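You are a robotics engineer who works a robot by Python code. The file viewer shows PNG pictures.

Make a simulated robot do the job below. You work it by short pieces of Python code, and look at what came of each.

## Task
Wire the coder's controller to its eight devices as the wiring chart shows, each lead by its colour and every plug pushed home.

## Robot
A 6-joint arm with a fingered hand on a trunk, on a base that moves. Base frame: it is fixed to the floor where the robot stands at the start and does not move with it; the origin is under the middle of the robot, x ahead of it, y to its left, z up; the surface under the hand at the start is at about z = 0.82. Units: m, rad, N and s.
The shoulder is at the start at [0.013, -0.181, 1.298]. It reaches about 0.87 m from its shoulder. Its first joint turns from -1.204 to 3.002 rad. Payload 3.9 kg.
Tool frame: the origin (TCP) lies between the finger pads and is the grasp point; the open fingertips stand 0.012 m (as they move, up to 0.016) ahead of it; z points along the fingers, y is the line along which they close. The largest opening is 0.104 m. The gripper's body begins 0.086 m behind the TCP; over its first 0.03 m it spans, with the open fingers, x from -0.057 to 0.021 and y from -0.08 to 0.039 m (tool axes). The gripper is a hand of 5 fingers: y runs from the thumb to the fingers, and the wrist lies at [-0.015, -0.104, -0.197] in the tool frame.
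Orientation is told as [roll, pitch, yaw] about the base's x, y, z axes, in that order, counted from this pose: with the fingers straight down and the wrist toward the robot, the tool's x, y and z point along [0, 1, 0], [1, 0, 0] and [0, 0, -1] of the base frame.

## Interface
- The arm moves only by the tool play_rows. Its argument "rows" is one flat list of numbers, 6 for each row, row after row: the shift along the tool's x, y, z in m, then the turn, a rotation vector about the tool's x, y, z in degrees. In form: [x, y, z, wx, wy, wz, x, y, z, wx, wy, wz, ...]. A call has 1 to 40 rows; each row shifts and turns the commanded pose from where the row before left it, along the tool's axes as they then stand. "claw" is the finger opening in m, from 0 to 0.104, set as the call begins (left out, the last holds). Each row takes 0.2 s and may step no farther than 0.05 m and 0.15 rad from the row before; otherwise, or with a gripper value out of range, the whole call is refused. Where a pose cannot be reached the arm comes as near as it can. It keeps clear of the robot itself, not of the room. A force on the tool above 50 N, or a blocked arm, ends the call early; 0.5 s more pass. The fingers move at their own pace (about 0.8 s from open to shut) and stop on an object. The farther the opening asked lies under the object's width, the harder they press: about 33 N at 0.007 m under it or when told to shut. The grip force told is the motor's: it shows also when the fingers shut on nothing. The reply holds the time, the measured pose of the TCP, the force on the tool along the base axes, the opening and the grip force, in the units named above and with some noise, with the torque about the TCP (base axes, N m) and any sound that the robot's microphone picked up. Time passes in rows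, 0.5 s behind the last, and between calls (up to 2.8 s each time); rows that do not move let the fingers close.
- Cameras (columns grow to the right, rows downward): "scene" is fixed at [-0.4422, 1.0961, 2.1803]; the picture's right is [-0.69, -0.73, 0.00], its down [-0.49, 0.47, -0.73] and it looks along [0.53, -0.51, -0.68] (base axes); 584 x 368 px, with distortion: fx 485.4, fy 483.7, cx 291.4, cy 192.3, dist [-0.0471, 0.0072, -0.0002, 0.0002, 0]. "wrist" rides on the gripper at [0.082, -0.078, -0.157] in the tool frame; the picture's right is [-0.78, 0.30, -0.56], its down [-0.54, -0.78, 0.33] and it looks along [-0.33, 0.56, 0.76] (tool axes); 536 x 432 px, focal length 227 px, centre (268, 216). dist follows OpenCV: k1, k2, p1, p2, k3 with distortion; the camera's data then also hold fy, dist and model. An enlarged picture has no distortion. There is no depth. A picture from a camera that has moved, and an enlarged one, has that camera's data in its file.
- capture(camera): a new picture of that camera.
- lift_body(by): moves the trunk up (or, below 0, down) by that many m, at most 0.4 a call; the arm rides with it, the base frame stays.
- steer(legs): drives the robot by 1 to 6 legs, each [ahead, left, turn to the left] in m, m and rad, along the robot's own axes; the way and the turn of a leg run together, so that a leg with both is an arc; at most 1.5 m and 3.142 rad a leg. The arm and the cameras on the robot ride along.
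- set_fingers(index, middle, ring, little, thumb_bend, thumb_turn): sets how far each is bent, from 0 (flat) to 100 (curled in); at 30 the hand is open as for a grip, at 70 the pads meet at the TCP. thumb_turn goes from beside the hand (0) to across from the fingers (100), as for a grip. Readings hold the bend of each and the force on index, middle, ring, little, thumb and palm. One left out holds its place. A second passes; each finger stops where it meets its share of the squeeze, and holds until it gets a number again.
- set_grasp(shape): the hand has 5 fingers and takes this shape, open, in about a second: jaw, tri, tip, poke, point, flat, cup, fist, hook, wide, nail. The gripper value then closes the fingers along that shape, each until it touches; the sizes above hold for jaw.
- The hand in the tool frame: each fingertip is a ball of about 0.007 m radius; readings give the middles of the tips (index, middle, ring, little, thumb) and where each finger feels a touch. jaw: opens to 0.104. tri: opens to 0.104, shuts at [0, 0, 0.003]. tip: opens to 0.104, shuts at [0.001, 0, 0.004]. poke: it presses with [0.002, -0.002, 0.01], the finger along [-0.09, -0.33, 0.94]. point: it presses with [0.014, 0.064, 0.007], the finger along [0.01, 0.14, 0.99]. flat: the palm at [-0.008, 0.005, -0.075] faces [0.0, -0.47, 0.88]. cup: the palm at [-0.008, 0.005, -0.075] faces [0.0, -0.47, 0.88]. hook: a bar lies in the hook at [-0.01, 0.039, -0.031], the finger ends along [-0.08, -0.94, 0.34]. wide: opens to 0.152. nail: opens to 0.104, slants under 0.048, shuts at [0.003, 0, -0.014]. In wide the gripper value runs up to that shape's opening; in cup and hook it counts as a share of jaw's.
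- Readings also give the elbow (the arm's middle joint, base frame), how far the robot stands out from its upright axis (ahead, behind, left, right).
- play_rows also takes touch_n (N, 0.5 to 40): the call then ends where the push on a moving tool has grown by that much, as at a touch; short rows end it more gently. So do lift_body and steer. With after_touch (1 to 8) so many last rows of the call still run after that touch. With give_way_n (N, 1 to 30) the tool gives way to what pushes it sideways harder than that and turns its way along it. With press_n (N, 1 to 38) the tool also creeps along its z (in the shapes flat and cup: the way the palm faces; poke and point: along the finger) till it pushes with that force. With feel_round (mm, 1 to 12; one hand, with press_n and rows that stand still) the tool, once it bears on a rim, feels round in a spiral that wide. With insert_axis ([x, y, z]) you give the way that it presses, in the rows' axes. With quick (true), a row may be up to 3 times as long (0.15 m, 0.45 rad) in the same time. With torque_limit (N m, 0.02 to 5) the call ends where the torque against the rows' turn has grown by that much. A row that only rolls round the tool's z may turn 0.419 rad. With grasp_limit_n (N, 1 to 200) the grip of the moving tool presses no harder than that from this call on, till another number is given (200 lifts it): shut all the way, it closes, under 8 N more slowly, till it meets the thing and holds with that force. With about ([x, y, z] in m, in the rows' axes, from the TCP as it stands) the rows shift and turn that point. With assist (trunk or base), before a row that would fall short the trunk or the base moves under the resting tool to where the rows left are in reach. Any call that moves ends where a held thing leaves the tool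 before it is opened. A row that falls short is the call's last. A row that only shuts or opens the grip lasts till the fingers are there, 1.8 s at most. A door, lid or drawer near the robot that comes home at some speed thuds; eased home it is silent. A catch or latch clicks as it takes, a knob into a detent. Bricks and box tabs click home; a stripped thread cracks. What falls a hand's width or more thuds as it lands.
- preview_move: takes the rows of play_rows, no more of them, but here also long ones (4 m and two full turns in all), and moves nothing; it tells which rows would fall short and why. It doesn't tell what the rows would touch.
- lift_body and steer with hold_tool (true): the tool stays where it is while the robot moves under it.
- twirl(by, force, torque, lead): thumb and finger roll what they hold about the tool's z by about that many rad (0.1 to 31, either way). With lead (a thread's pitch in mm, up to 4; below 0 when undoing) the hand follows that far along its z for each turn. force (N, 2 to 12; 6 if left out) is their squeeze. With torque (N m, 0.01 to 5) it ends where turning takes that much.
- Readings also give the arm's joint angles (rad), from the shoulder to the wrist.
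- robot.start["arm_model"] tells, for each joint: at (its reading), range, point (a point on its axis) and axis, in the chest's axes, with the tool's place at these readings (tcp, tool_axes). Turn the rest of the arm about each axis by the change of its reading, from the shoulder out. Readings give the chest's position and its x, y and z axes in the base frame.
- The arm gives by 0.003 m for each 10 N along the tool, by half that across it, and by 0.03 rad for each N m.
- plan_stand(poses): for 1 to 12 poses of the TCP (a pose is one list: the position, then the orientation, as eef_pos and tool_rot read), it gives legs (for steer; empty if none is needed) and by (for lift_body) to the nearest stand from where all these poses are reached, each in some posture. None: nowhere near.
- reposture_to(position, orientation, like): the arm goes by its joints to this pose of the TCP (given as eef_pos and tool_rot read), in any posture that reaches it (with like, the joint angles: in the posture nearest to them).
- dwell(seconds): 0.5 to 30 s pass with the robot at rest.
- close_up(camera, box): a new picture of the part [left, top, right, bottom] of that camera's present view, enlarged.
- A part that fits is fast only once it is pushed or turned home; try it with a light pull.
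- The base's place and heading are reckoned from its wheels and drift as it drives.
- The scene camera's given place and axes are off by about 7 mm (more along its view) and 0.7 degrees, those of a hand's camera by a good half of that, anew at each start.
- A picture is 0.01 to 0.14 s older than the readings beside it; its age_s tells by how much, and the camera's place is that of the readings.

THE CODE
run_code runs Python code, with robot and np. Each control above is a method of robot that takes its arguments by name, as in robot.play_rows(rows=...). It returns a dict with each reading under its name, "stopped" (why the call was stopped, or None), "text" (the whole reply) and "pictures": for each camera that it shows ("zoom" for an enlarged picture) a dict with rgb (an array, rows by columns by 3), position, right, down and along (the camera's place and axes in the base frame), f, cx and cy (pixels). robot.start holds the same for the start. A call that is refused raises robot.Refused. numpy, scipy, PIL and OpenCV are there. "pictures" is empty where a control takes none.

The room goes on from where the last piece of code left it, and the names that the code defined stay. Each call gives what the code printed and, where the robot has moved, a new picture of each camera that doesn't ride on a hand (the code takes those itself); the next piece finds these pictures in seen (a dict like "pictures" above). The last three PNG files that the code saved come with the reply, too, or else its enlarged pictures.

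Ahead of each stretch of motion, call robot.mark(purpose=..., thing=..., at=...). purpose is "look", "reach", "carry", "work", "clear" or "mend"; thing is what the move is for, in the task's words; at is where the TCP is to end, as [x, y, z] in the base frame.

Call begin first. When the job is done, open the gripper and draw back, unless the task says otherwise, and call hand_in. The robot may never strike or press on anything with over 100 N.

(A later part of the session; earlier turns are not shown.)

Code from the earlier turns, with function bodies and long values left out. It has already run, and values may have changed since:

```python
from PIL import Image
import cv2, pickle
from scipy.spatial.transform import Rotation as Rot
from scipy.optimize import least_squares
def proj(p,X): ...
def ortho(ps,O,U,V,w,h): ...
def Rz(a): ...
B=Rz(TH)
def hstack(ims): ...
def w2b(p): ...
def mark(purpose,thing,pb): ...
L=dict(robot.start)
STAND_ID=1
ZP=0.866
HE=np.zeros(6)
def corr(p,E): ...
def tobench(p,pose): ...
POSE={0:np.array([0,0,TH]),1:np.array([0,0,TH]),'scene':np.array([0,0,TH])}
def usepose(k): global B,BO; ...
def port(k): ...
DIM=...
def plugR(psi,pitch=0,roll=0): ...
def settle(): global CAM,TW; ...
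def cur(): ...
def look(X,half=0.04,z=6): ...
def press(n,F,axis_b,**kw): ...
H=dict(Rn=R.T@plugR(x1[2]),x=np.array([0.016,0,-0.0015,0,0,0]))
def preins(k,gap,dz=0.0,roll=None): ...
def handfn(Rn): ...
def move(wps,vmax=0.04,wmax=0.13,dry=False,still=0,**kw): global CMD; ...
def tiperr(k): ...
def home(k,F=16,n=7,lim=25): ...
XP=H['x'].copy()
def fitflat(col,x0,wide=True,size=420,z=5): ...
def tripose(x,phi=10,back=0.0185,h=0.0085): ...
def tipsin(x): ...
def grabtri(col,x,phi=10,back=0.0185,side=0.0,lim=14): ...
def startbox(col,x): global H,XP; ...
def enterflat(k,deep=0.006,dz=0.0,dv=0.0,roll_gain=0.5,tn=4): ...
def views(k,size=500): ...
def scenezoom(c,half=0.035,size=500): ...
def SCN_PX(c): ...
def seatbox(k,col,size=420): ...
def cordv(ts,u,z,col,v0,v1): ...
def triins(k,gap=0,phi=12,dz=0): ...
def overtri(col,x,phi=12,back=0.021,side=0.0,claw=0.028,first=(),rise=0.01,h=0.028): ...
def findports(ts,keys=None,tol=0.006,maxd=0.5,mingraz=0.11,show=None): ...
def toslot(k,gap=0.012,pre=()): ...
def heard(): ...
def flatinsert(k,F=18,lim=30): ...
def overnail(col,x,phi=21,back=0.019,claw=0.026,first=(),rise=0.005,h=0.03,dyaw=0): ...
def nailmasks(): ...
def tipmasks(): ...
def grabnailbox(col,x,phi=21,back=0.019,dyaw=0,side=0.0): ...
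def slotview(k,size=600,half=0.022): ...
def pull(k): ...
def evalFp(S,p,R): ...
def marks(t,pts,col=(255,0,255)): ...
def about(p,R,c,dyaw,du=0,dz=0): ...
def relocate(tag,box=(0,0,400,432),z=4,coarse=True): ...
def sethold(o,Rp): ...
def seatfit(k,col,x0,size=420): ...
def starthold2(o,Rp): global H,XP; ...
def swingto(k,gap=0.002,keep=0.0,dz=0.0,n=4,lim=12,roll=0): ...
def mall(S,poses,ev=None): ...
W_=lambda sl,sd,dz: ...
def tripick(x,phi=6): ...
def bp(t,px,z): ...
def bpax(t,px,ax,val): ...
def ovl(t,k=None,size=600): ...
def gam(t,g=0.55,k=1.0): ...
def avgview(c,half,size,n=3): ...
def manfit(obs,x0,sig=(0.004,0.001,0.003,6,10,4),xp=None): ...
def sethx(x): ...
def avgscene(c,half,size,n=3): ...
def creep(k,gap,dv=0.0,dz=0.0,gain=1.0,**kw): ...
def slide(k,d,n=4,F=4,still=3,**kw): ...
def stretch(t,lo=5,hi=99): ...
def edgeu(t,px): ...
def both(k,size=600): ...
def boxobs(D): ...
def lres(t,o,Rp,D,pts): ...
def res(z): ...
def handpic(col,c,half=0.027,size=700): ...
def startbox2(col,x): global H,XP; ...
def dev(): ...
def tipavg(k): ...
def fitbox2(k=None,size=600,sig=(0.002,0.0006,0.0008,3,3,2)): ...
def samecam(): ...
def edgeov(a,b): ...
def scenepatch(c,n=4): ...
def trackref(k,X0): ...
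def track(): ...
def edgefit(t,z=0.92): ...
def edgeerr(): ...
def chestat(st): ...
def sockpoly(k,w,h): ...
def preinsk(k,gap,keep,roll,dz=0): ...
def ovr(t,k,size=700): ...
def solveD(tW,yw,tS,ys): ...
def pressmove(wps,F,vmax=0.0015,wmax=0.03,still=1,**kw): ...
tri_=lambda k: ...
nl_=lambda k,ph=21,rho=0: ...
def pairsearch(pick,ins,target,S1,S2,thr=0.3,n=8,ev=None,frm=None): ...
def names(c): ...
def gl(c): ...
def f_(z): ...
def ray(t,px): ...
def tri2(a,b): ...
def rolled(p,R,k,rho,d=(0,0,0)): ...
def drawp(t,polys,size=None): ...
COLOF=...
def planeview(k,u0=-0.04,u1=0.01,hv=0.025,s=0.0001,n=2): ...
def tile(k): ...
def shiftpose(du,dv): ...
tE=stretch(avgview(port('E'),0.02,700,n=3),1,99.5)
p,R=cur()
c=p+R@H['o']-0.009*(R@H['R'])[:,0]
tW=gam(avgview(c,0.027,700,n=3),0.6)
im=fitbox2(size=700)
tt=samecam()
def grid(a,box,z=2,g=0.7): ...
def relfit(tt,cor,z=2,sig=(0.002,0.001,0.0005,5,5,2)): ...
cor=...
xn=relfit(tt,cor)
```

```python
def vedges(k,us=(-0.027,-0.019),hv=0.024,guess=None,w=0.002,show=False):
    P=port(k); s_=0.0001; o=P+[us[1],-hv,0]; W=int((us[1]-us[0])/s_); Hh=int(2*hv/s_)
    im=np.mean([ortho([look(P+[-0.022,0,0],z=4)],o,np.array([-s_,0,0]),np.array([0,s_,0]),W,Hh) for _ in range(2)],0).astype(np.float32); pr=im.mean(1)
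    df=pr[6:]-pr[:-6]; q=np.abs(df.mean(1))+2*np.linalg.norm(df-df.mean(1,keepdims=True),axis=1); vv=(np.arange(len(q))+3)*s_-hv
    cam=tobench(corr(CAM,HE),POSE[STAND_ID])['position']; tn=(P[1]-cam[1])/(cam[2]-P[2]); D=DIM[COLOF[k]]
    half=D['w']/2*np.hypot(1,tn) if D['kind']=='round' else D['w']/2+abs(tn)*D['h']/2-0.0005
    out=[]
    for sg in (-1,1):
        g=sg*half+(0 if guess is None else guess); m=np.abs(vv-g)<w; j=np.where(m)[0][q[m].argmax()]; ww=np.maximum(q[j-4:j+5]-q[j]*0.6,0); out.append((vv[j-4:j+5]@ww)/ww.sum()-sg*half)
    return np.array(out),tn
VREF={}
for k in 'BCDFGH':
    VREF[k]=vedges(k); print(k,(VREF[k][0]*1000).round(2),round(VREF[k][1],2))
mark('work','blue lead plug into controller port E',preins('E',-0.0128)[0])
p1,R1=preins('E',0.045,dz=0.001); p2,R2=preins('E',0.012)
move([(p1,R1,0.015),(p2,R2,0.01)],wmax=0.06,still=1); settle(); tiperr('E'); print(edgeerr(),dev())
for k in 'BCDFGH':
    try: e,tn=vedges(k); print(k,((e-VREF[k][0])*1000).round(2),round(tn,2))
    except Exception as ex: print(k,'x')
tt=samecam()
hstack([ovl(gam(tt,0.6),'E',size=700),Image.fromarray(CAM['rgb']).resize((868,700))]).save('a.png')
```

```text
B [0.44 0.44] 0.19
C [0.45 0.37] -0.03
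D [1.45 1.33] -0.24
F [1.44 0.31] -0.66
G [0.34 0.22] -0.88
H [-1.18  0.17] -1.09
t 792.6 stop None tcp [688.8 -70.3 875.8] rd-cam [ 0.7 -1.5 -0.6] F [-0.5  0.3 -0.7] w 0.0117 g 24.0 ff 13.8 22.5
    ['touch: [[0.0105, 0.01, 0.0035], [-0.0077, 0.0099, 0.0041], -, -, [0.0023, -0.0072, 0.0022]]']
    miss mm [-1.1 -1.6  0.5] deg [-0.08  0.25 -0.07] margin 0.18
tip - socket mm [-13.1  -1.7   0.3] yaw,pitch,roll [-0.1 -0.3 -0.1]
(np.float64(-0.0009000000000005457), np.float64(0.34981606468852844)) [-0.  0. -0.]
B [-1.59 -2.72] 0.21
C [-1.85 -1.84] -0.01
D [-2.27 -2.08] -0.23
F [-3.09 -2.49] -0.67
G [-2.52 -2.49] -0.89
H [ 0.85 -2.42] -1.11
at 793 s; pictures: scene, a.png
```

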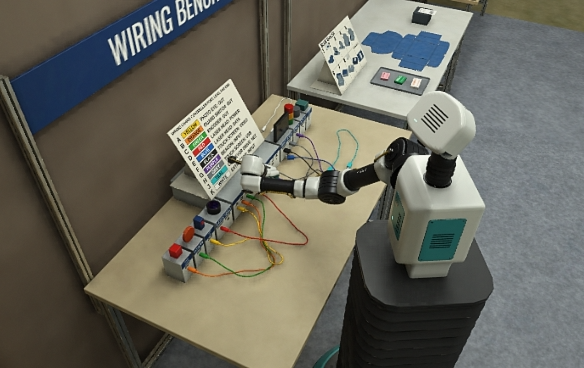

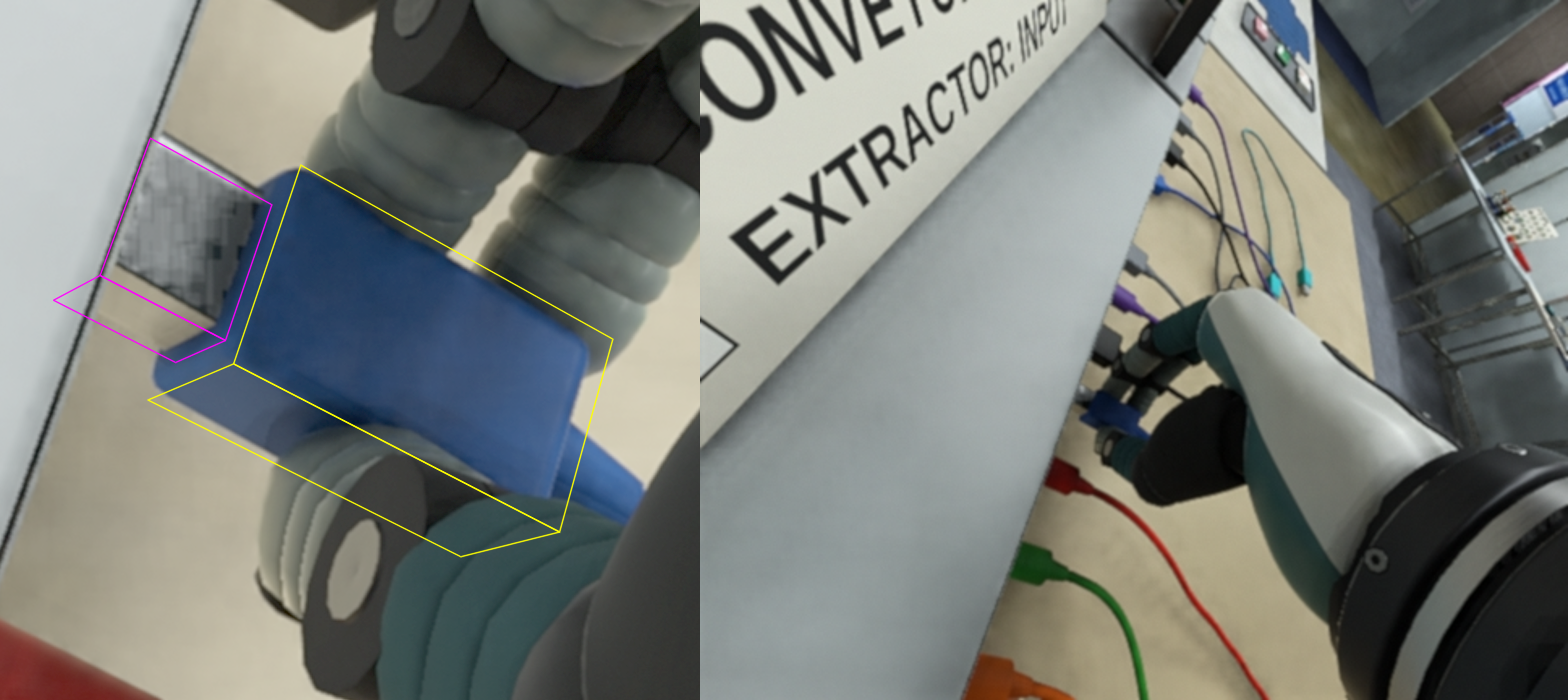

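```python
for i in range(3):
    q=robot.capture(camera='wrist')['pictures']['wrist']; print(np.round(q['position'],4),np.round(q['along'],4))
print(L['fingertips'])
grid(tt['rgb'],(0,100,700,550)).save('b.png')
```

```text
[0.719 0.287 1.03 ] [-0.128 -0.652 -0.747]
[0.719 0.287 1.03 ] [-0.128 -0.652 -0.747]
[0.719 0.287 1.03 ] [-0.128 -0.652 -0.747]
[[0.0104, 0.0139, 0.0039], [-0.0077, 0.0143, 0.0044], [-0.0251, -0.0047, -0.065], [-0.0371, -0.004, -0.0698], [0.0016, -0.0124, 0.0024]]
at 793 s; pictures: b.png
```

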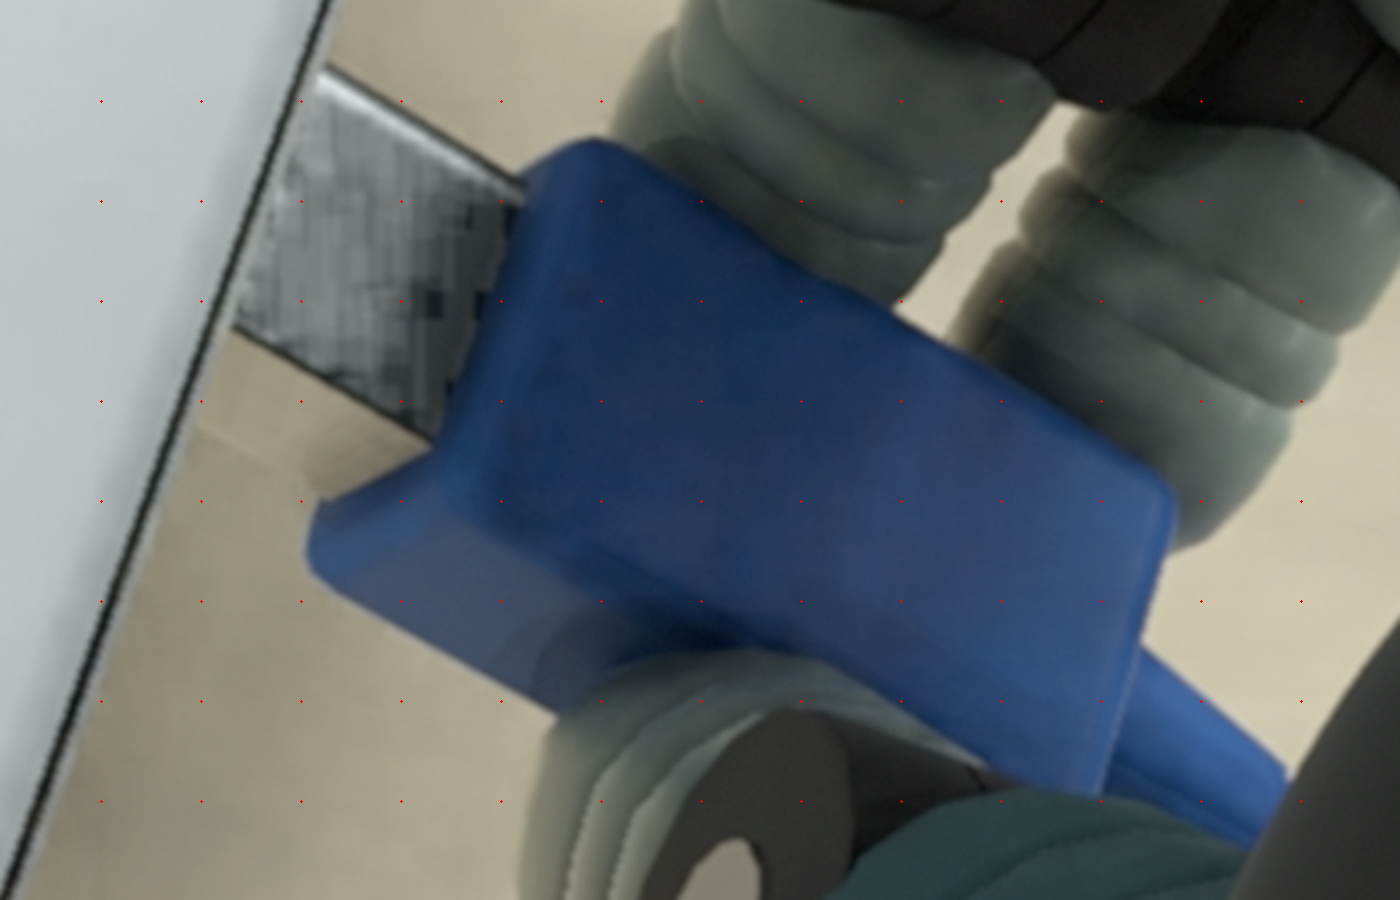

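```python
cor=[((0,-5.8,4.05),(553,205),(524,178)),((0,5.8,4.05),(462,470),(433,444)),((0,5.8,-4.05),(355,520),(328,500)),
((-0.8,-7.6,6.2),(620,157),(595,138)),((-0.6,7.8,-6.3),(340,578),(307,555)),((-29.7,-7.8,6.3),(1213,515),(1177,505)),((-30,4,6.3),(1140,778),(1105,768)),((8.7,-5.8,4.05),(355,91),(328,64)),((8.2,5.8,4.05),(262,360),(234,329))]
xn=relfit(tt,cor); sethx(xn); tiperr('E')
shiftpose(-0.0009+0.0002,-0.0020); settle(); tiperr('E'); print(edgeerr())
for k in 'CDFGH':
    e,tn=vedges(k); print(k,((e-VREF[k][0])*1000).round(2),round(tn,2))
ovl(gam(samecam(),0.6),size=800).save('a.png')
```

```text
delta [ 1.4  0.1 -0.3 -0.9  0.8  1.2] sd [0.2 0.2 0.4 0.3 0.5 0.6] res [ 0.6  1.6 -0.  -0.  -1.7 -0.9 -0.4 -1.  -0.2  0.3  0.9  0.3  0.2 -0.8  0.6  0.2  0.2  0.2  0.7  0.1 -0.5 -0.2  0.2  0.6]
tip - socket mm [-12.3  -3.4  -0.2] yaw,pitch,roll [-4.  -1.6 -0.1]
tip - socket mm [-11.6  -1.4  -0.2] yaw,pitch,roll [-4.  -1.6 -0.1]
(np.float64(-0.00025000000000056845), np.float64(0.35572034612976683))
C [0.15 0.16] -0.02
D [-0.24 -0.08] -0.24
F [-1.   -0.76] -0.68
G [-1.22 -1.1 ] -0.9
H [ 2.97 -1.38] -1.12
at 793 s; pictures: a.png
```

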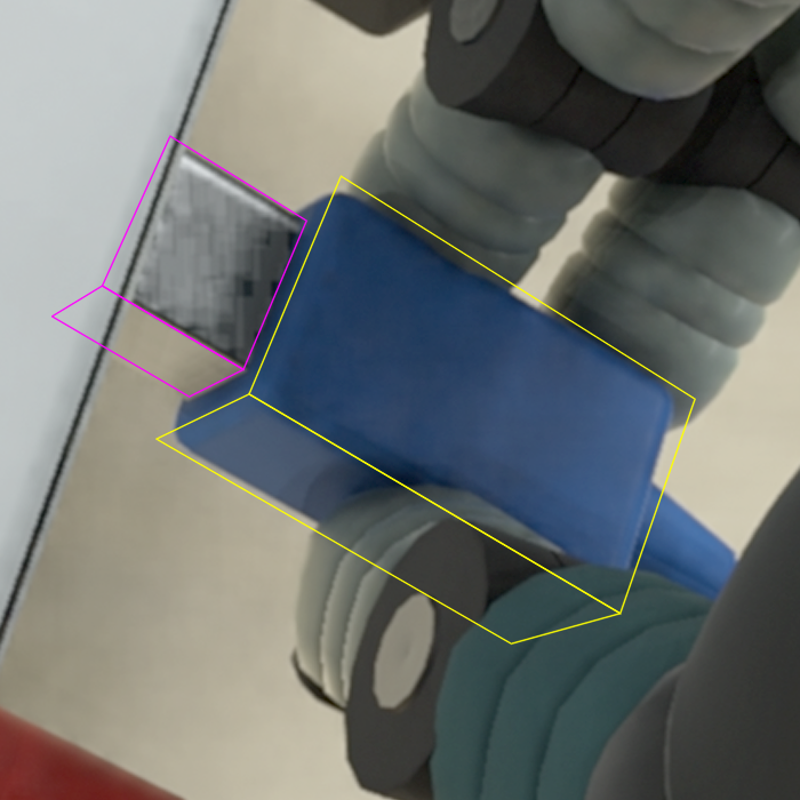

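```python
def resect(ks='CDFGH',use=None,guess=None):
    A=[];y=[]
    for k in ks:
        e,tn=vedges(k,guess=(VREF[k][0][1] if guess is None else VREF[k][0][1]+guess)); d=e-VREF[k][0]; print('  ',k,(d*1000).round(2),round(tn,2))
        for i in ((0,1) if k in 'BCDG' else (1,)): A.append([1,tn]); y.append(d[i])
    so=least_squares(lambda z:(np.array(A)@z-np.array(y))/0.0002,[0,0],loss='cauchy'); print('   socket appears at dv,dz mm',(so.x*1000).round(2)); return so.x
p2,R2=preins('E',0.0045,dz=0.0011); p2=p2+[0,0.0002,0]
move([(p2,R2,0.004)],wmax=0.03,still=1); settle(); tiperr('E'); print(edgeerr(),dev()); print(L['fingertips'])
rs=resect('CDGH'); tt=samecam(); grid(tt['rgb'],(0,100,700,550)).save('b.png'); ovl(gam(tt,0.6),size=800).save('a.png')
```

```text
t 793.8 stop None tcp [695.1 -67.9 875.8] rd-cam [ 1.4 -3.8 -0.4] F [-0.2 -0.4 -0.4] w 0.0117 g 24.2 ff 13.5 22.7
    ['touch: [[0.01, 0.0101, 0.0028], [-0.0077, 0.0105, 0.0038], -, -, [0.0022, -0.0071, 0.0023]]']
    miss mm [-1.1  1.2 -0.3] deg [ 0.05 -0.31  0.15] margin 0.33
tip - socket mm [-5.6  1.5  1. ] yaw,pitch,roll [0.1 0.3 0.1]
(np.float64(4.999999999938609e-05), np.float64(0.3032625805562313)) [ 0.    -0.001 -0.   ]
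[[0.0104, 0.0139, 0.0039], [-0.0077, 0.0143, 0.0044], [-0.0251, -0.0047, -0.065], [-0.0371, -0.004, -0.0698], [0.0016, -0.0124, 0.0024]]
   C [2.15 2.14] -0.05
   D [2.05 2.11] -0.27
   G [1.9  1.76] -0.92
   H [3.24 1.65] -1.14
   socket appears at dv,dz mm [2.18 0.42]
at 794 s; pictures: scene, b.png, a.png
```

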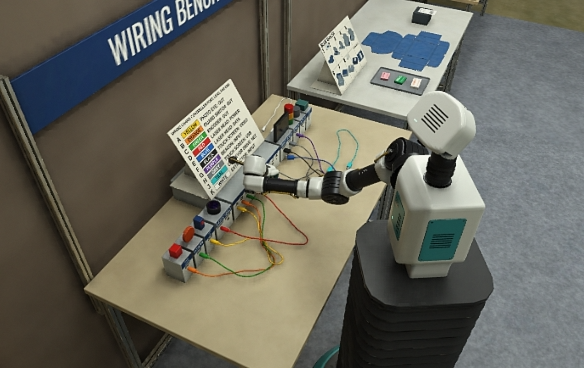

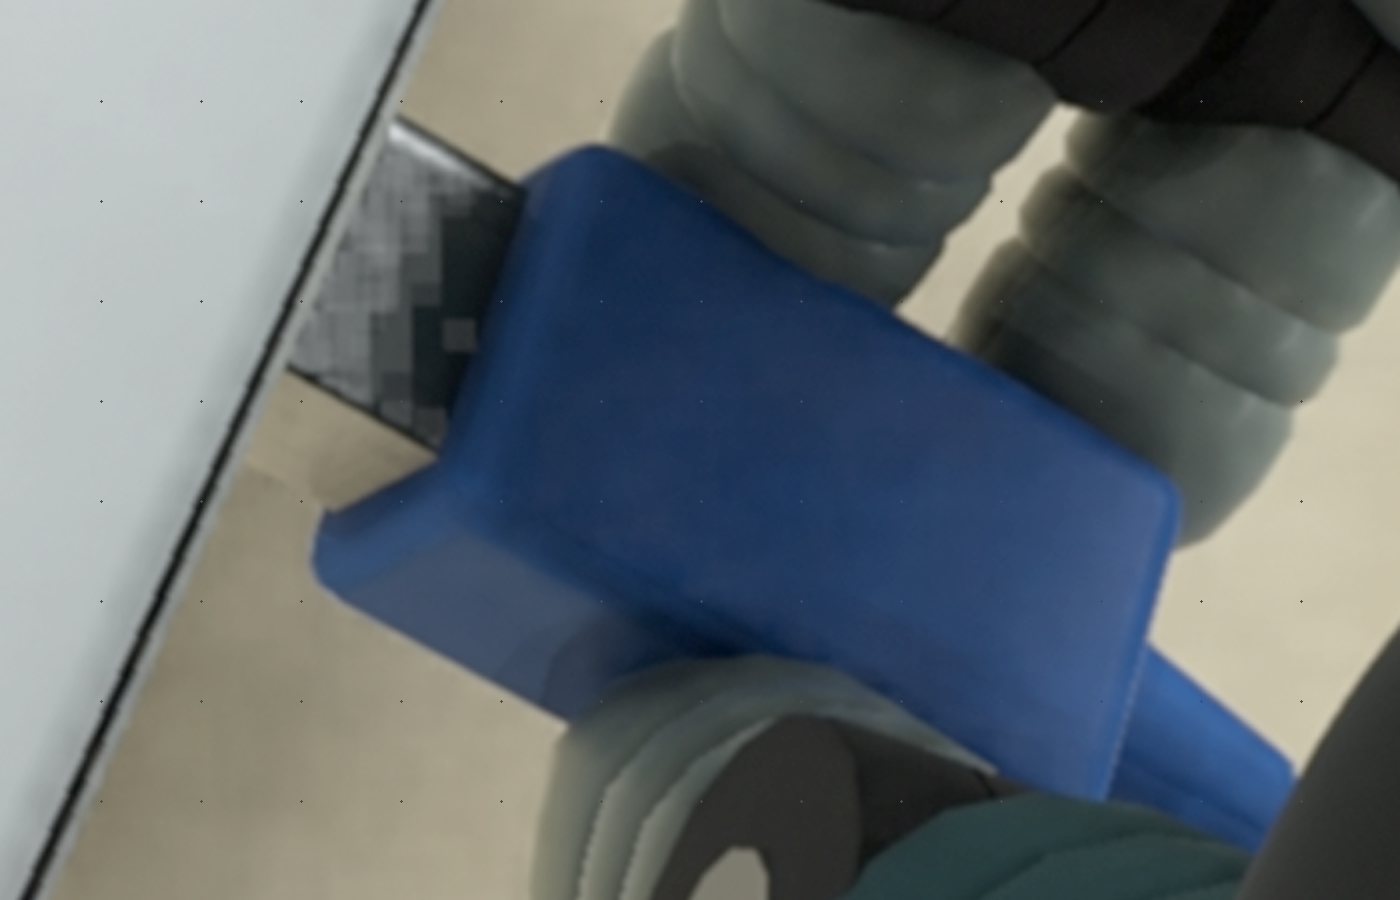

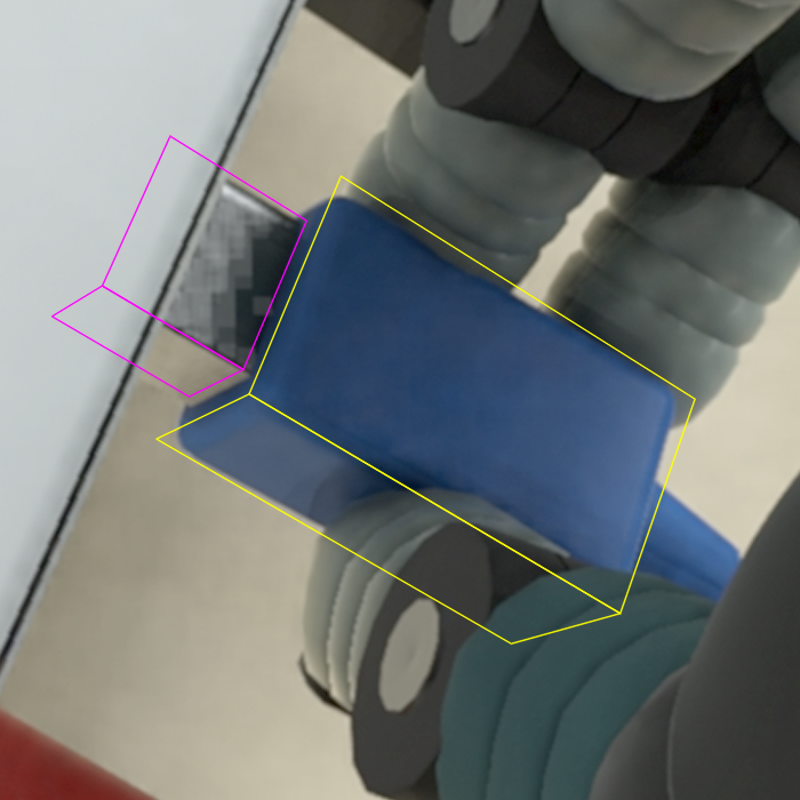

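```python
p,R=cur(); p00=p.copy(); e00=w2b(L['eef_pos'])
move([(p+[0.002,0.0001,-0.0005],R),(p+[0.0115,0.0001,-0.0005],R)],vmax=0.002,touch_n=4); settle(); tiperr('E'); print((w2b(L['eef_pos'])-e00)*1000, edgeerr(),L['finger forces'])
tt=samecam(); ovl(gam(tt,0.6),size=800).save('a.png'); Image.fromarray(CAM['rgb']).resize((1072,864)).save('b.png')
```

```text
t 796.2 stop stopped in row 8: the force on the tool changed by as much as was asked; the commanded pose now lies on the row's line, as far along as the tool got tcp [702.9 -68.9 874.4] rd-cam [ 2.4 -1.1  0.1] F [-2.  -0.8 -0.3] w 0.0117 g 23.6 ff 14.0 22.8
    ['touch: [[0.0109, 0.0101, 0.0028], [-0.008, 0.0103, 0.0044], -, -, [0.0021, -0.0072, 0.0022]]', "stopped in row 8: the force on the tool changed by as much as was asked; the commanded pose now lies on the row's line, as far along as the tool got"]
    miss mm [-3.7 -1.1 -0.9] deg [-0.11  0.33 -0.12] margin 0.37
tip - socket mm [ 2.1  0.5 -0.6] yaw,pitch,roll [ 0.  -0.  -0.1]
[ 8.709  1.708 -0.9  ] (np.float64(-0.0009500000000005002), np.float64(0.3828117681484606)) [14.0, 10.1, 0.1, 0.0, 22.8, 0.0]
at 796 s; pictures: scene, a.png, b.png
```

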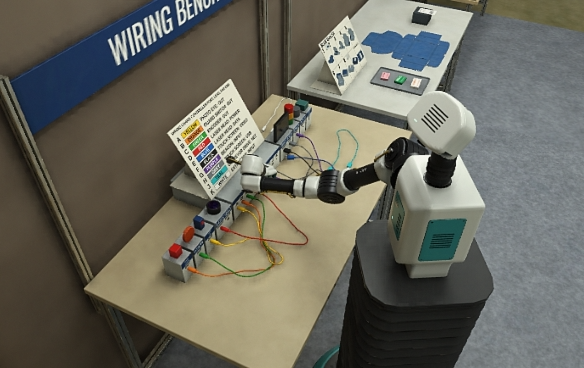

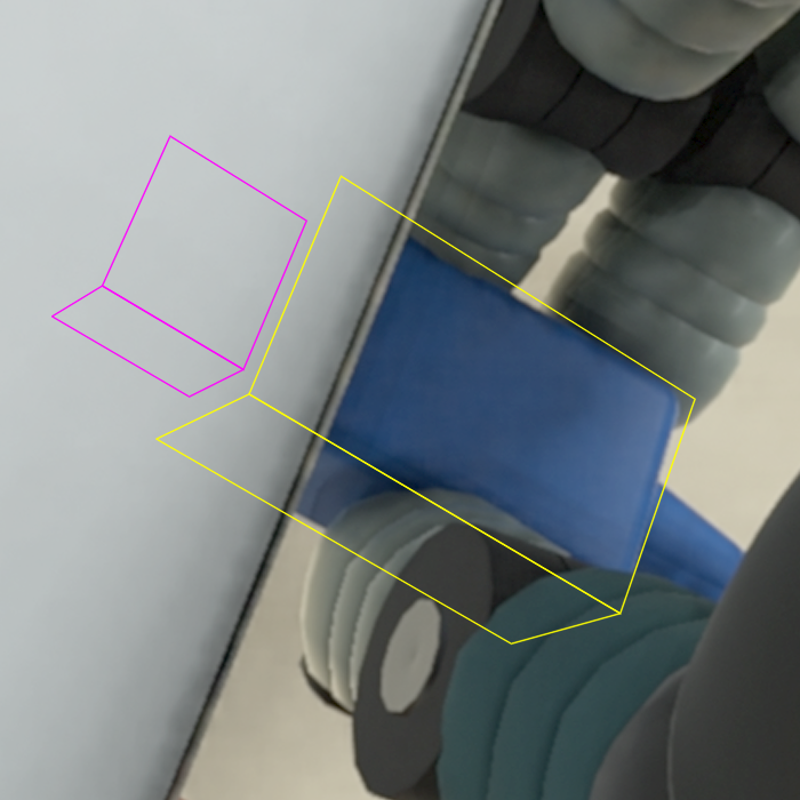

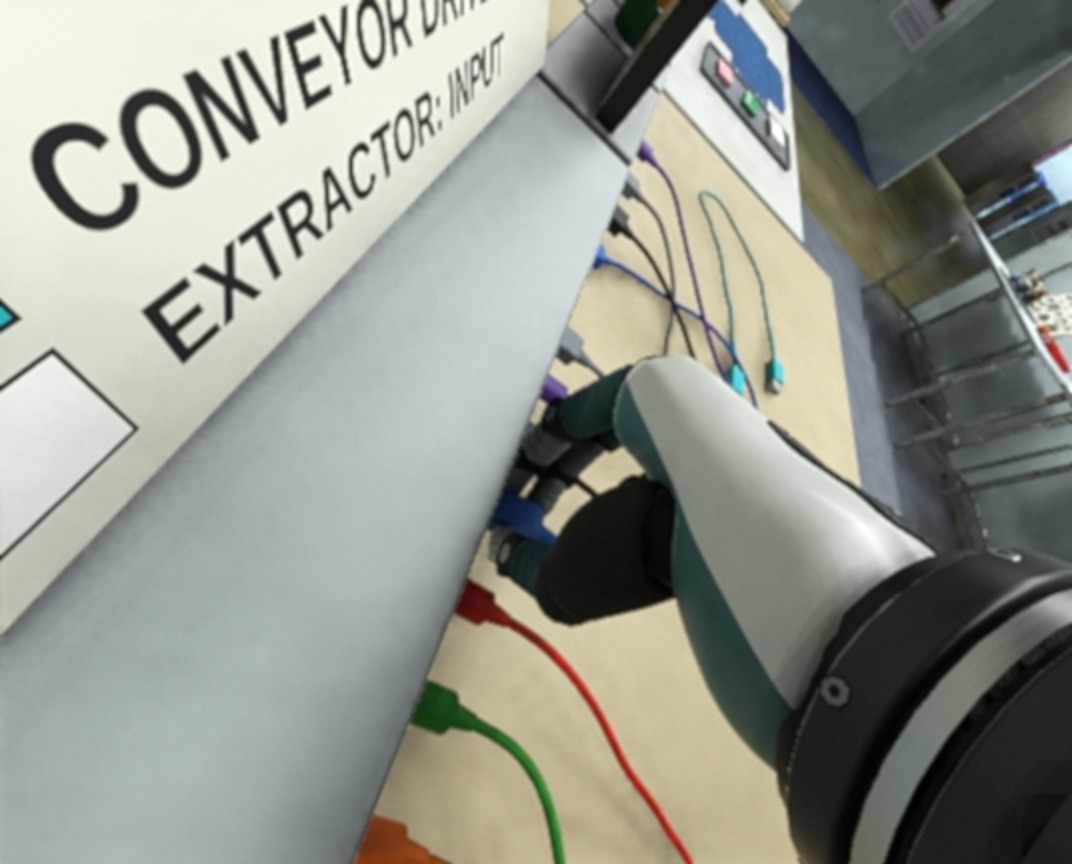

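```python
p,R=cur()
move([(p+[0.004,0,0],R)],vmax=0.001,touch_n=12); settle(); tiperr('E'); print((w2b(L['eef_pos'])-e00)*1000, edgeerr(),L['finger forces'])
tt=samecam(); ovl(gam(tt,0.6),size=800).save('a.png')
```

```text
t 797.6 stop None tcp [705.7 -68.2 874.9] rd-cam [ 0.1 -3.1  0. ] F [-6.1 -1.9 -1.4] w 0.0117 g 24.4 ff 13.8 23.0
    ['touch: [[0.0103, 0.0105, 0.0031], [-0.0077, 0.011, 0.004], -, -, [0.001, -0.0068, 0.0016]]']
    miss mm [-1.2  0.7  0.5] deg [-0.04  0.24 -0.26] margin 0.40
tip - socket mm [ 4.9  1.  -0.2] yaw,pitch,roll [-0.2 -0.3 -0.1]
[ 9.252  0.402 -0.5  ] (np.float64(0.0007499999999993178), np.float64(0.41507404453123653)) [13.8, 12.4, 0.1, 0.0, 23.0, 0.1]
at 798 s; pictures: scene, a.png
```

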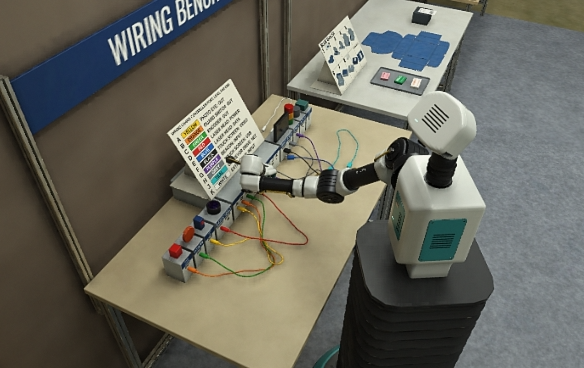

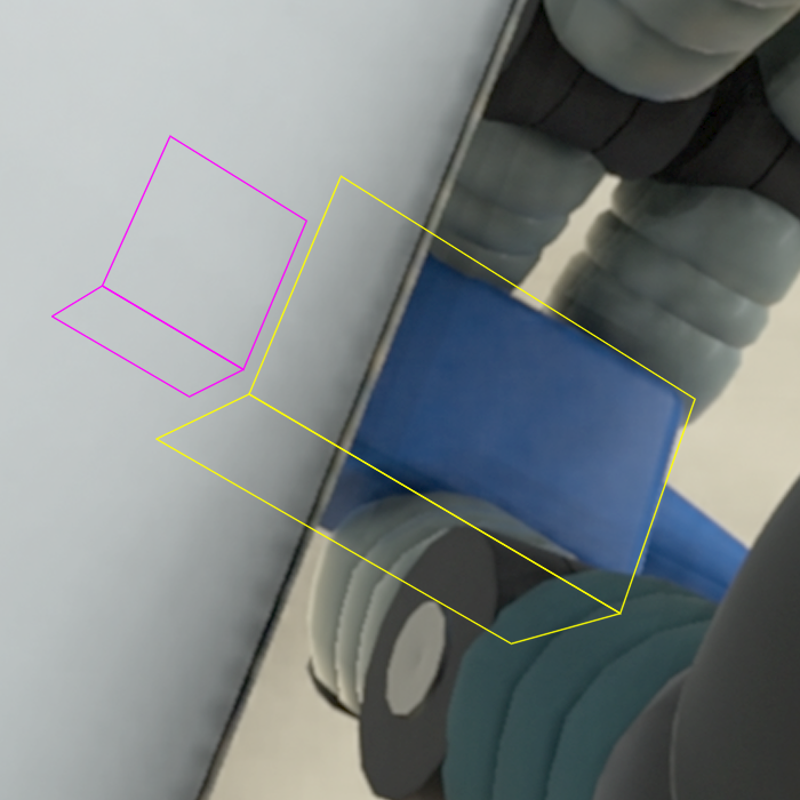

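```python
p,R=cur()
move([(p+[0.0035,0,0],R)],vmax=0.001,touch_n=12); settle(); tiperr('E'); print((w2b(L['eef_pos'])-e00)*1000, edgeerr(),L['finger forces'], B.T@np.array(L['torque']))
tt=samecam(); ovl(gam(tt,0.6),size=800).save('a.png')
```

```text
t 798.9 stop None tcp [708.3 -70.1 875.1] rd-cam [ 1.5 -0.5  0.8] F [-8.3 -2.5 -1.3] w 0.0117 g 24.0 ff 12.9 23.3
    ['touch: [[0.0091, 0.0093, 0.0029], [-0.0083, 0.0121, 0.0038], -, -, [0.0017, -0.0077, 0.0013]]']
    miss mm [-1.  -2.   0.2] deg [ 0.11  0.09 -0.08] margin 0.41
tip - socket mm [ 7.5 -1.  -0.1] yaw,pitch,roll [-0.3 -0.4  0. ]
Traceback (most recent call last):
  File "code419", line 2, in <module>
    move([(p+[0.0035,0,0],R)],vmax=0.001,touch_n=12); settle(); tiperr('E'); print((w2b(L['eef_pos'])-e00)*1000, edgeerr(),L['finger forces'], B.T@np.array(L['torque']))
                                                                                                                                                            ~^^^^^^^^^^
KeyError: 'torque'
at 799 s; pictures: scene, 3688_zoom.png
```

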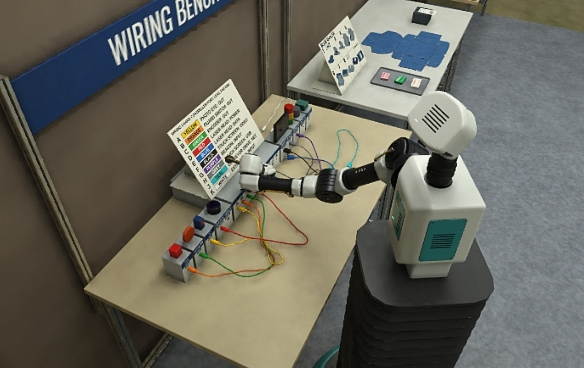

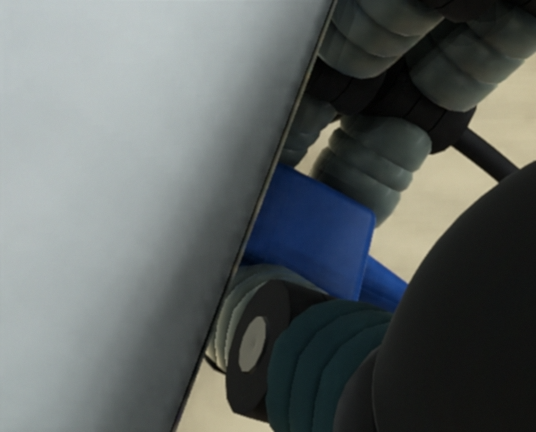

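```python
print((w2b(L['eef_pos'])-e00)*1000, edgeerr(),L['finger forces']); print(L['text'])
tt=samecam(); ovl(gam(tt,0.6),size=800).save('a.png')
```

```text
[13.196  1.047  0.5  ] (np.float64(0.00024999999999943156), np.float64(0.43877781228782864)) [12.9, 13.8, 0.0, 0.0, 23.3, 0.1]
time_s: 798.9
eef_pos: [0.687, 0.1886, 0.8759]
tool_rot: [0.02, -0.024, -1.171]
force: [-6.7, -5.5, -1.3]
ft_torque: [-0.1, 0.02, -0.08]
gripper_width: 0.0117
grasp_force: 24.0
shape: tri
bend: [65.0, 64.0, 100.0, 100.0, 65.0, 100.0]
finger forces: [12.9, 13.8, 0.0, 0.0, 23.3, 0.1]
fingertips: [[0.0099, 0.0132, 0.0035], [-0.0077, 0.0143, 0.0044], [-0.0251, -0.0047, -0.065], [-0.0371, -0.004, -0.0698], [0.001, -0.0124, 0.0017]]
touch: [[0.0091, 0.0093, 0.0029], [-0.0083, 0.0121, 0.0038], -, -, [0.0017, -0.0077, 0.0013]]
joint angles: [0.572, 0.476, 0.0, 0.838, -0.264, -1.593, 1.792]
elbow: [0.3398, 0.1636, 1.0917]
joints allow a turn about the tool's z of: [0.349, -2.793]
trunk travel left (down, up): [-0.426, 0.031]
robot x, y, heading: [-0.045, 0.2171, 0.903]
stands out: [0.519, 0.313, 0.284, 0.638]
chest position: [-0.0561, 0.1929, 1.3228]
chest axes: [[0.6197, 0.7848, -0.0031], [-0.7848, 0.6197, 0.0031], [0.0043, 0.0005, 1.0]]
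at 799 s; pictures: a.png
```

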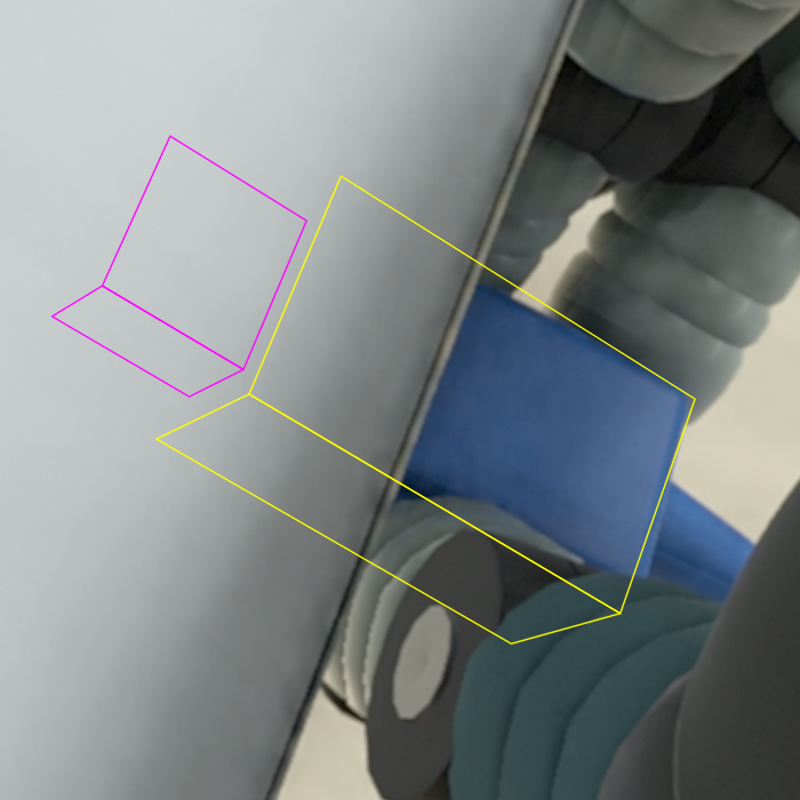

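```python
p,R=cur(); a=p+R@H['o']; Rp0=R@H['R']; o_w=a-[0.0009,0,0]
def rollabout(p,R,a,rho,d=(0,0,0)):
    Q=Rot.from_rotvec([np.radians(rho),0,0]).as_matrix(); return a+Q@(p-a)+np.array(d),Q@R
wp=[(p+[-0.0012,0.0004,0],R),(p+[-0.0016,0.0004,0],R)]+[rollabout(p,R,a,-r_,(-0.0018,0.0004,0.0005*r_/13)) for r_ in (3,6.5,10,13)]
move(wp,vmax=0.002,wmax=0.07,claw=0.0,grasp_limit_n=2,still=1); settle(); print(L['finger forces'],L['ft_torque'])
sethold(o_w,plugR(0)); p,R=cur(); c=o_w-[0.02,0,0]
tW=gam(avgview(c,0.035,800,n=2),0.6); ovl(tW,size=800).save('a.png')
```

```text
t 800.7 stop None tcp [710.1 -66.3 875.6] rd-cam [ 2.2 -2.9 -1.9] F [-0.8 -1.4 -0.9] w 0.0134 g 2.6 ff 2.2 2.0
    ['touch: [[0.0089, 0.012, 0.0024], [-0.0085, 0.01, 0.0036], -, -, [0.0002, -0.0077, 0.0035]]']
    miss mm [3.6 2.5 0.6] deg [-0.09 -0.73  0.36] margin 0.42
[2.2, 1.3, 0.0, 0.0, 2.0, 0.1] [0.03, -0.03, 0.0]
at 801 s; pictures: scene, a.png
```

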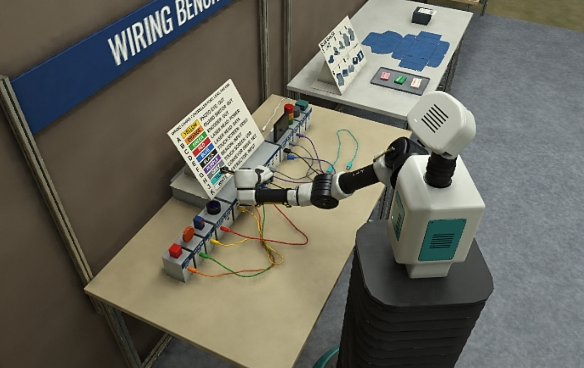

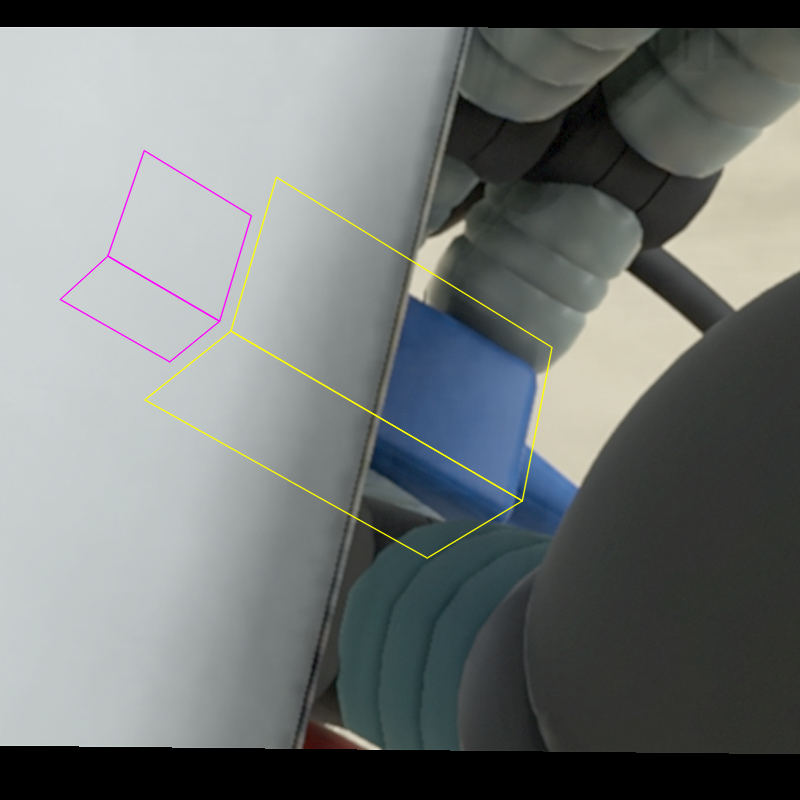

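```python
e_,sl=edgeerr(); print(e_,sl)
for px in ((536,385),(527,445)):
    X=bp(tW,px,ZP+0.006); print((X-port('E'))*1000)
X=bp(tW,(470,330),ZP+0.0064); print((X-port('E'))*1000)
print(L['fingertips'],L['joint angles'])
p,R=cur(); print([((p+R@np.array(L['fingertips'][k])-port('E'))*1000).round(1) for k in (0,1,4)])
try: rs=resect('CD')
except Exception as e: print(e)
Image.fromarray(CAM['rgb']).resize((1072,864)).save('a.png')
```

```text
-7.500000000050022e-05 0.5239709051005905
[-35.98   -5.315   6.   ]
[-36.25    1.152   6.   ]
[-28.03  -6.44   6.4 ]
[[0.0088, 0.0168, 0.0053], [-0.0092, 0.0164, 0.004], [-0.0256, -0.0066, -0.0596], [-0.036, -0.0075, -0.0656], [0.0013, -0.0131, 0.0029]] [0.62, 0.389, 0.0, 0.679, -0.56, -1.552, 1.887]
[array([-15.8, -12.4,   4.3]), array([-33.8, -11.9,   4.9]), array([-23.6,  17.1,  -0.9])]
   C [1.59 1.75] -0.31
   D [1.31 1.39] -0.56
   socket appears at dv,dz mm [2.07 1.27]
at 801 s; pictures: a.png
```

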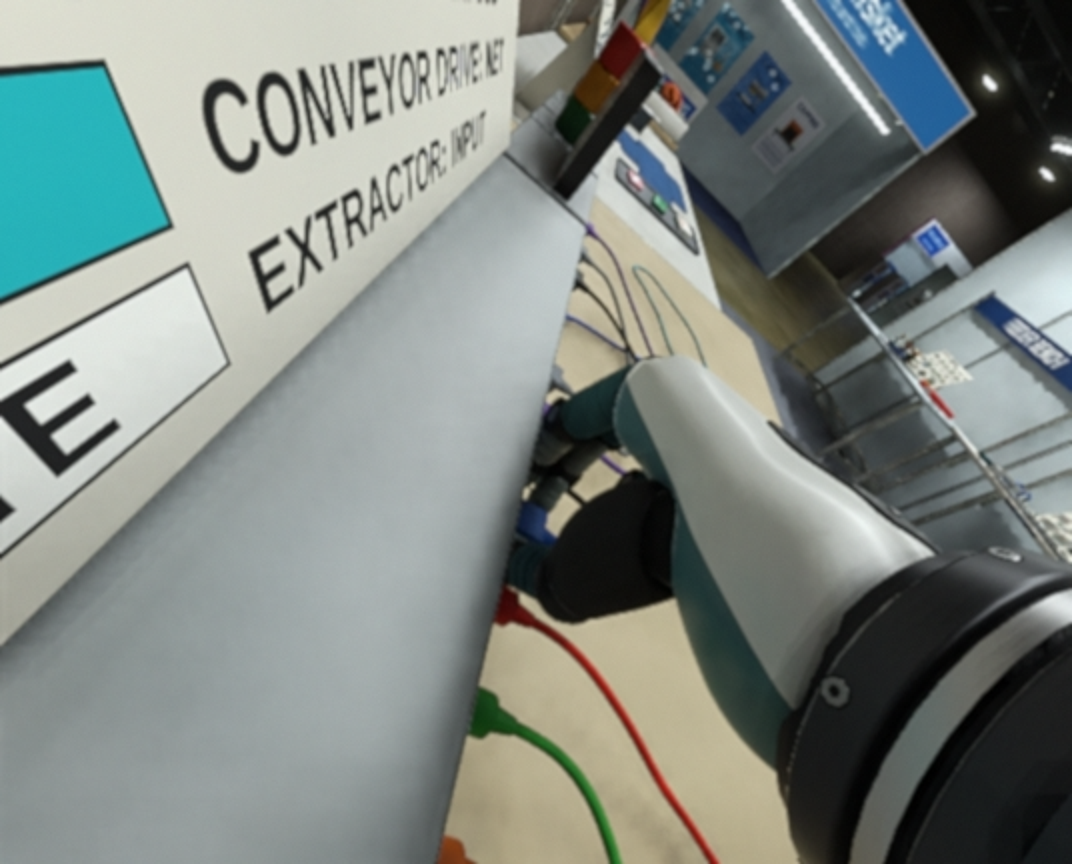

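```python
p,R=cur(); sethold(port('E')+[-0.0058,0.002,0.001],plugR(0))
press(3,4,[1,0,0],claw=0.0,grasp_limit_n=24)
ok,e=home('E',17,6,24); print(ok,L['finger forces'],edgeerr())
c=port('E')-[0.028,0,0]; tW=gam(avgview(c,0.03,800,n=2),0.6); Image.fromarray(tW['rgb']).save('a.png')
```

```text
t 801.8 stop None tcp [710.5 -66.1 875. ] rd-cam [ 2.2 -3.  -1.8] F [-2.4 -2.1 -0.1] w 0.0118 g 23.9 ff 12.7 22.9
    ['mean force: [-1.13, -2.3, -0.56]', 'touch: [[0.0076, 0.0112, 0.0027], [-0.0085, 0.0103, 0.0037], -, -, [-0.0001, -0.0077, 0.0035]]']
t 803.3 stop None tcp [714.  -68.7 873.3] rd-cam [ 1.  -1.3  2.1] F [-15.3  -0.5   0.3] w 0.0118 g 24.5 ff 12.3 25.4
    ['mean force: [-10.02, -5.04, 0.06]', 'touch: [[0.0064, 0.01, 0.0031], [-0.0075, 0.0111, 0.0032], -, -, [-0.0024, -0.0067, 0.0033]]']
tip - socket mm [10.8 -0.6 -1.5] yaw,pitch,roll [-0.3 -0.4  0.2]
False [12.3, 12.7, 0.1, 0.0, 25.4, 0.0] (np.float64(0.001399999999999295), np.float64(0.5950024239934584))
at 803 s; pictures: scene, a.png
```

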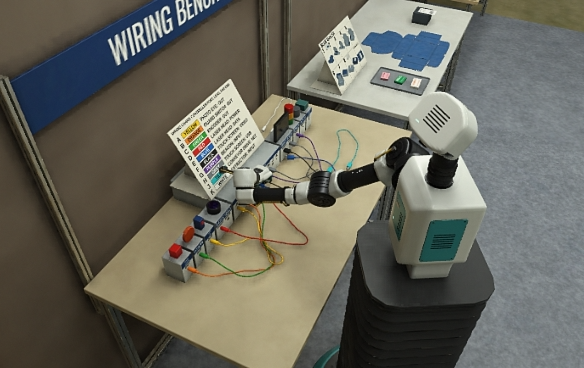

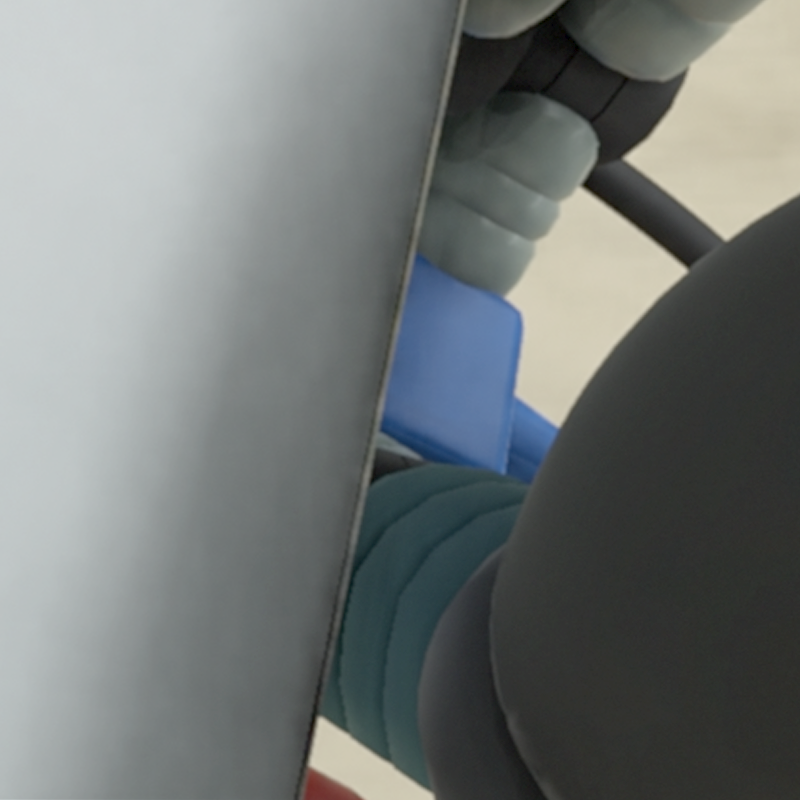

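```python
e_,sl=edgeerr(); print(e_,sl)
for px in ((522,330),(514,398),(505,468)):
    X=bp(tW,px,ZP+0.006); print((X-port('E'))*1000)
for px in ((418,256),(505,300)):
    X=bp(tW,px,ZP+0.0064); print((X-port('E'))*1000)
print(L['text'])
p,R=cur(); print([((p+R@np.array(L['fingertips'][k])-port('E'))*1000).round(1) for k in (0,1,4)])
try: rs=resect('CD')
except Exception as e: print(e)
tS=stretch(avgscene(port('E')+[-0.02,0,0.02],0.06,700,n=3),1,99.5); Image.fromarray(tS['rgb']).save('a.png')
```

```text
0.001399999999999295 0.5950024239934584
[-33.799  -6.986   6.   ]
[-34.15   -0.784   6.   ]
[-34.434   5.428   6.   ]
[-23.334  -7.567   6.4  ]
[-31.557  -8.333   6.4  ]
time_s: 803.3
eef_pos: [0.6916, 0.1912, 0.8754]
tool_rot: [0.022, -0.249, -1.172]
force: [-14.0, -6.3, 0.3]
mean force: [-10.02, -5.04, 0.06]
ft_torque: [0.11, 0.08, -0.06]
gripper_width: 0.0118
grasp_force: 24.5
shape: tri
bend: [64.0, 64.0, 100.0, 100.0, 66.0, 100.0]
finger forces: [12.3, 12.7, 0.1, 0.0, 25.4, 0.0]
fingertips: [[0.0076, 0.0143, 0.0032], [-0.0079, 0.0148, 0.0039], [-0.0259, -0.0039, -0.0665], [-0.037, -0.0048, -0.0702], [-0.0024, -0.011, 0.0023]]
touch: [[0.0064, 0.01, 0.0031], [-0.0075, 0.0111, 0.0032], -, -, [-0.0024, -0.0067, 0.0033]]
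joint angles: [0.675, 0.389, 0.0, 0.578, -0.574, -1.515, 1.899]
elbow: [0.3389, 0.2069, 1.1015]
joints allow a turn about the tool's z of: [0.175, -2.967]
trunk travel left (down, up): [-0.426, 0.031]
robot x, y, heading: [-0.0451, 0.2171, 0.903]
stands out: [0.536, 0.313, 0.284, 0.633]
chest position: [-0.0593, 0.1936, 1.3225]
chest axes: [[0.6198, 0.7848, -0.0021], [-0.7848, 0.6198, 0.002], [0.0029, 0.0004, 1.0]]
[array([-13.3, -11.9,   3.3]), array([-28.8, -12.7,   2.4]), array([-23.4,  12.8,  -2.2])]
   C [-1.64 -1.81] -0.29
   D [1.07 1.11] -0.55
   socket appears at dv,dz mm [ -4.98 -11.07]
at 803 s; pictures: a.png
```

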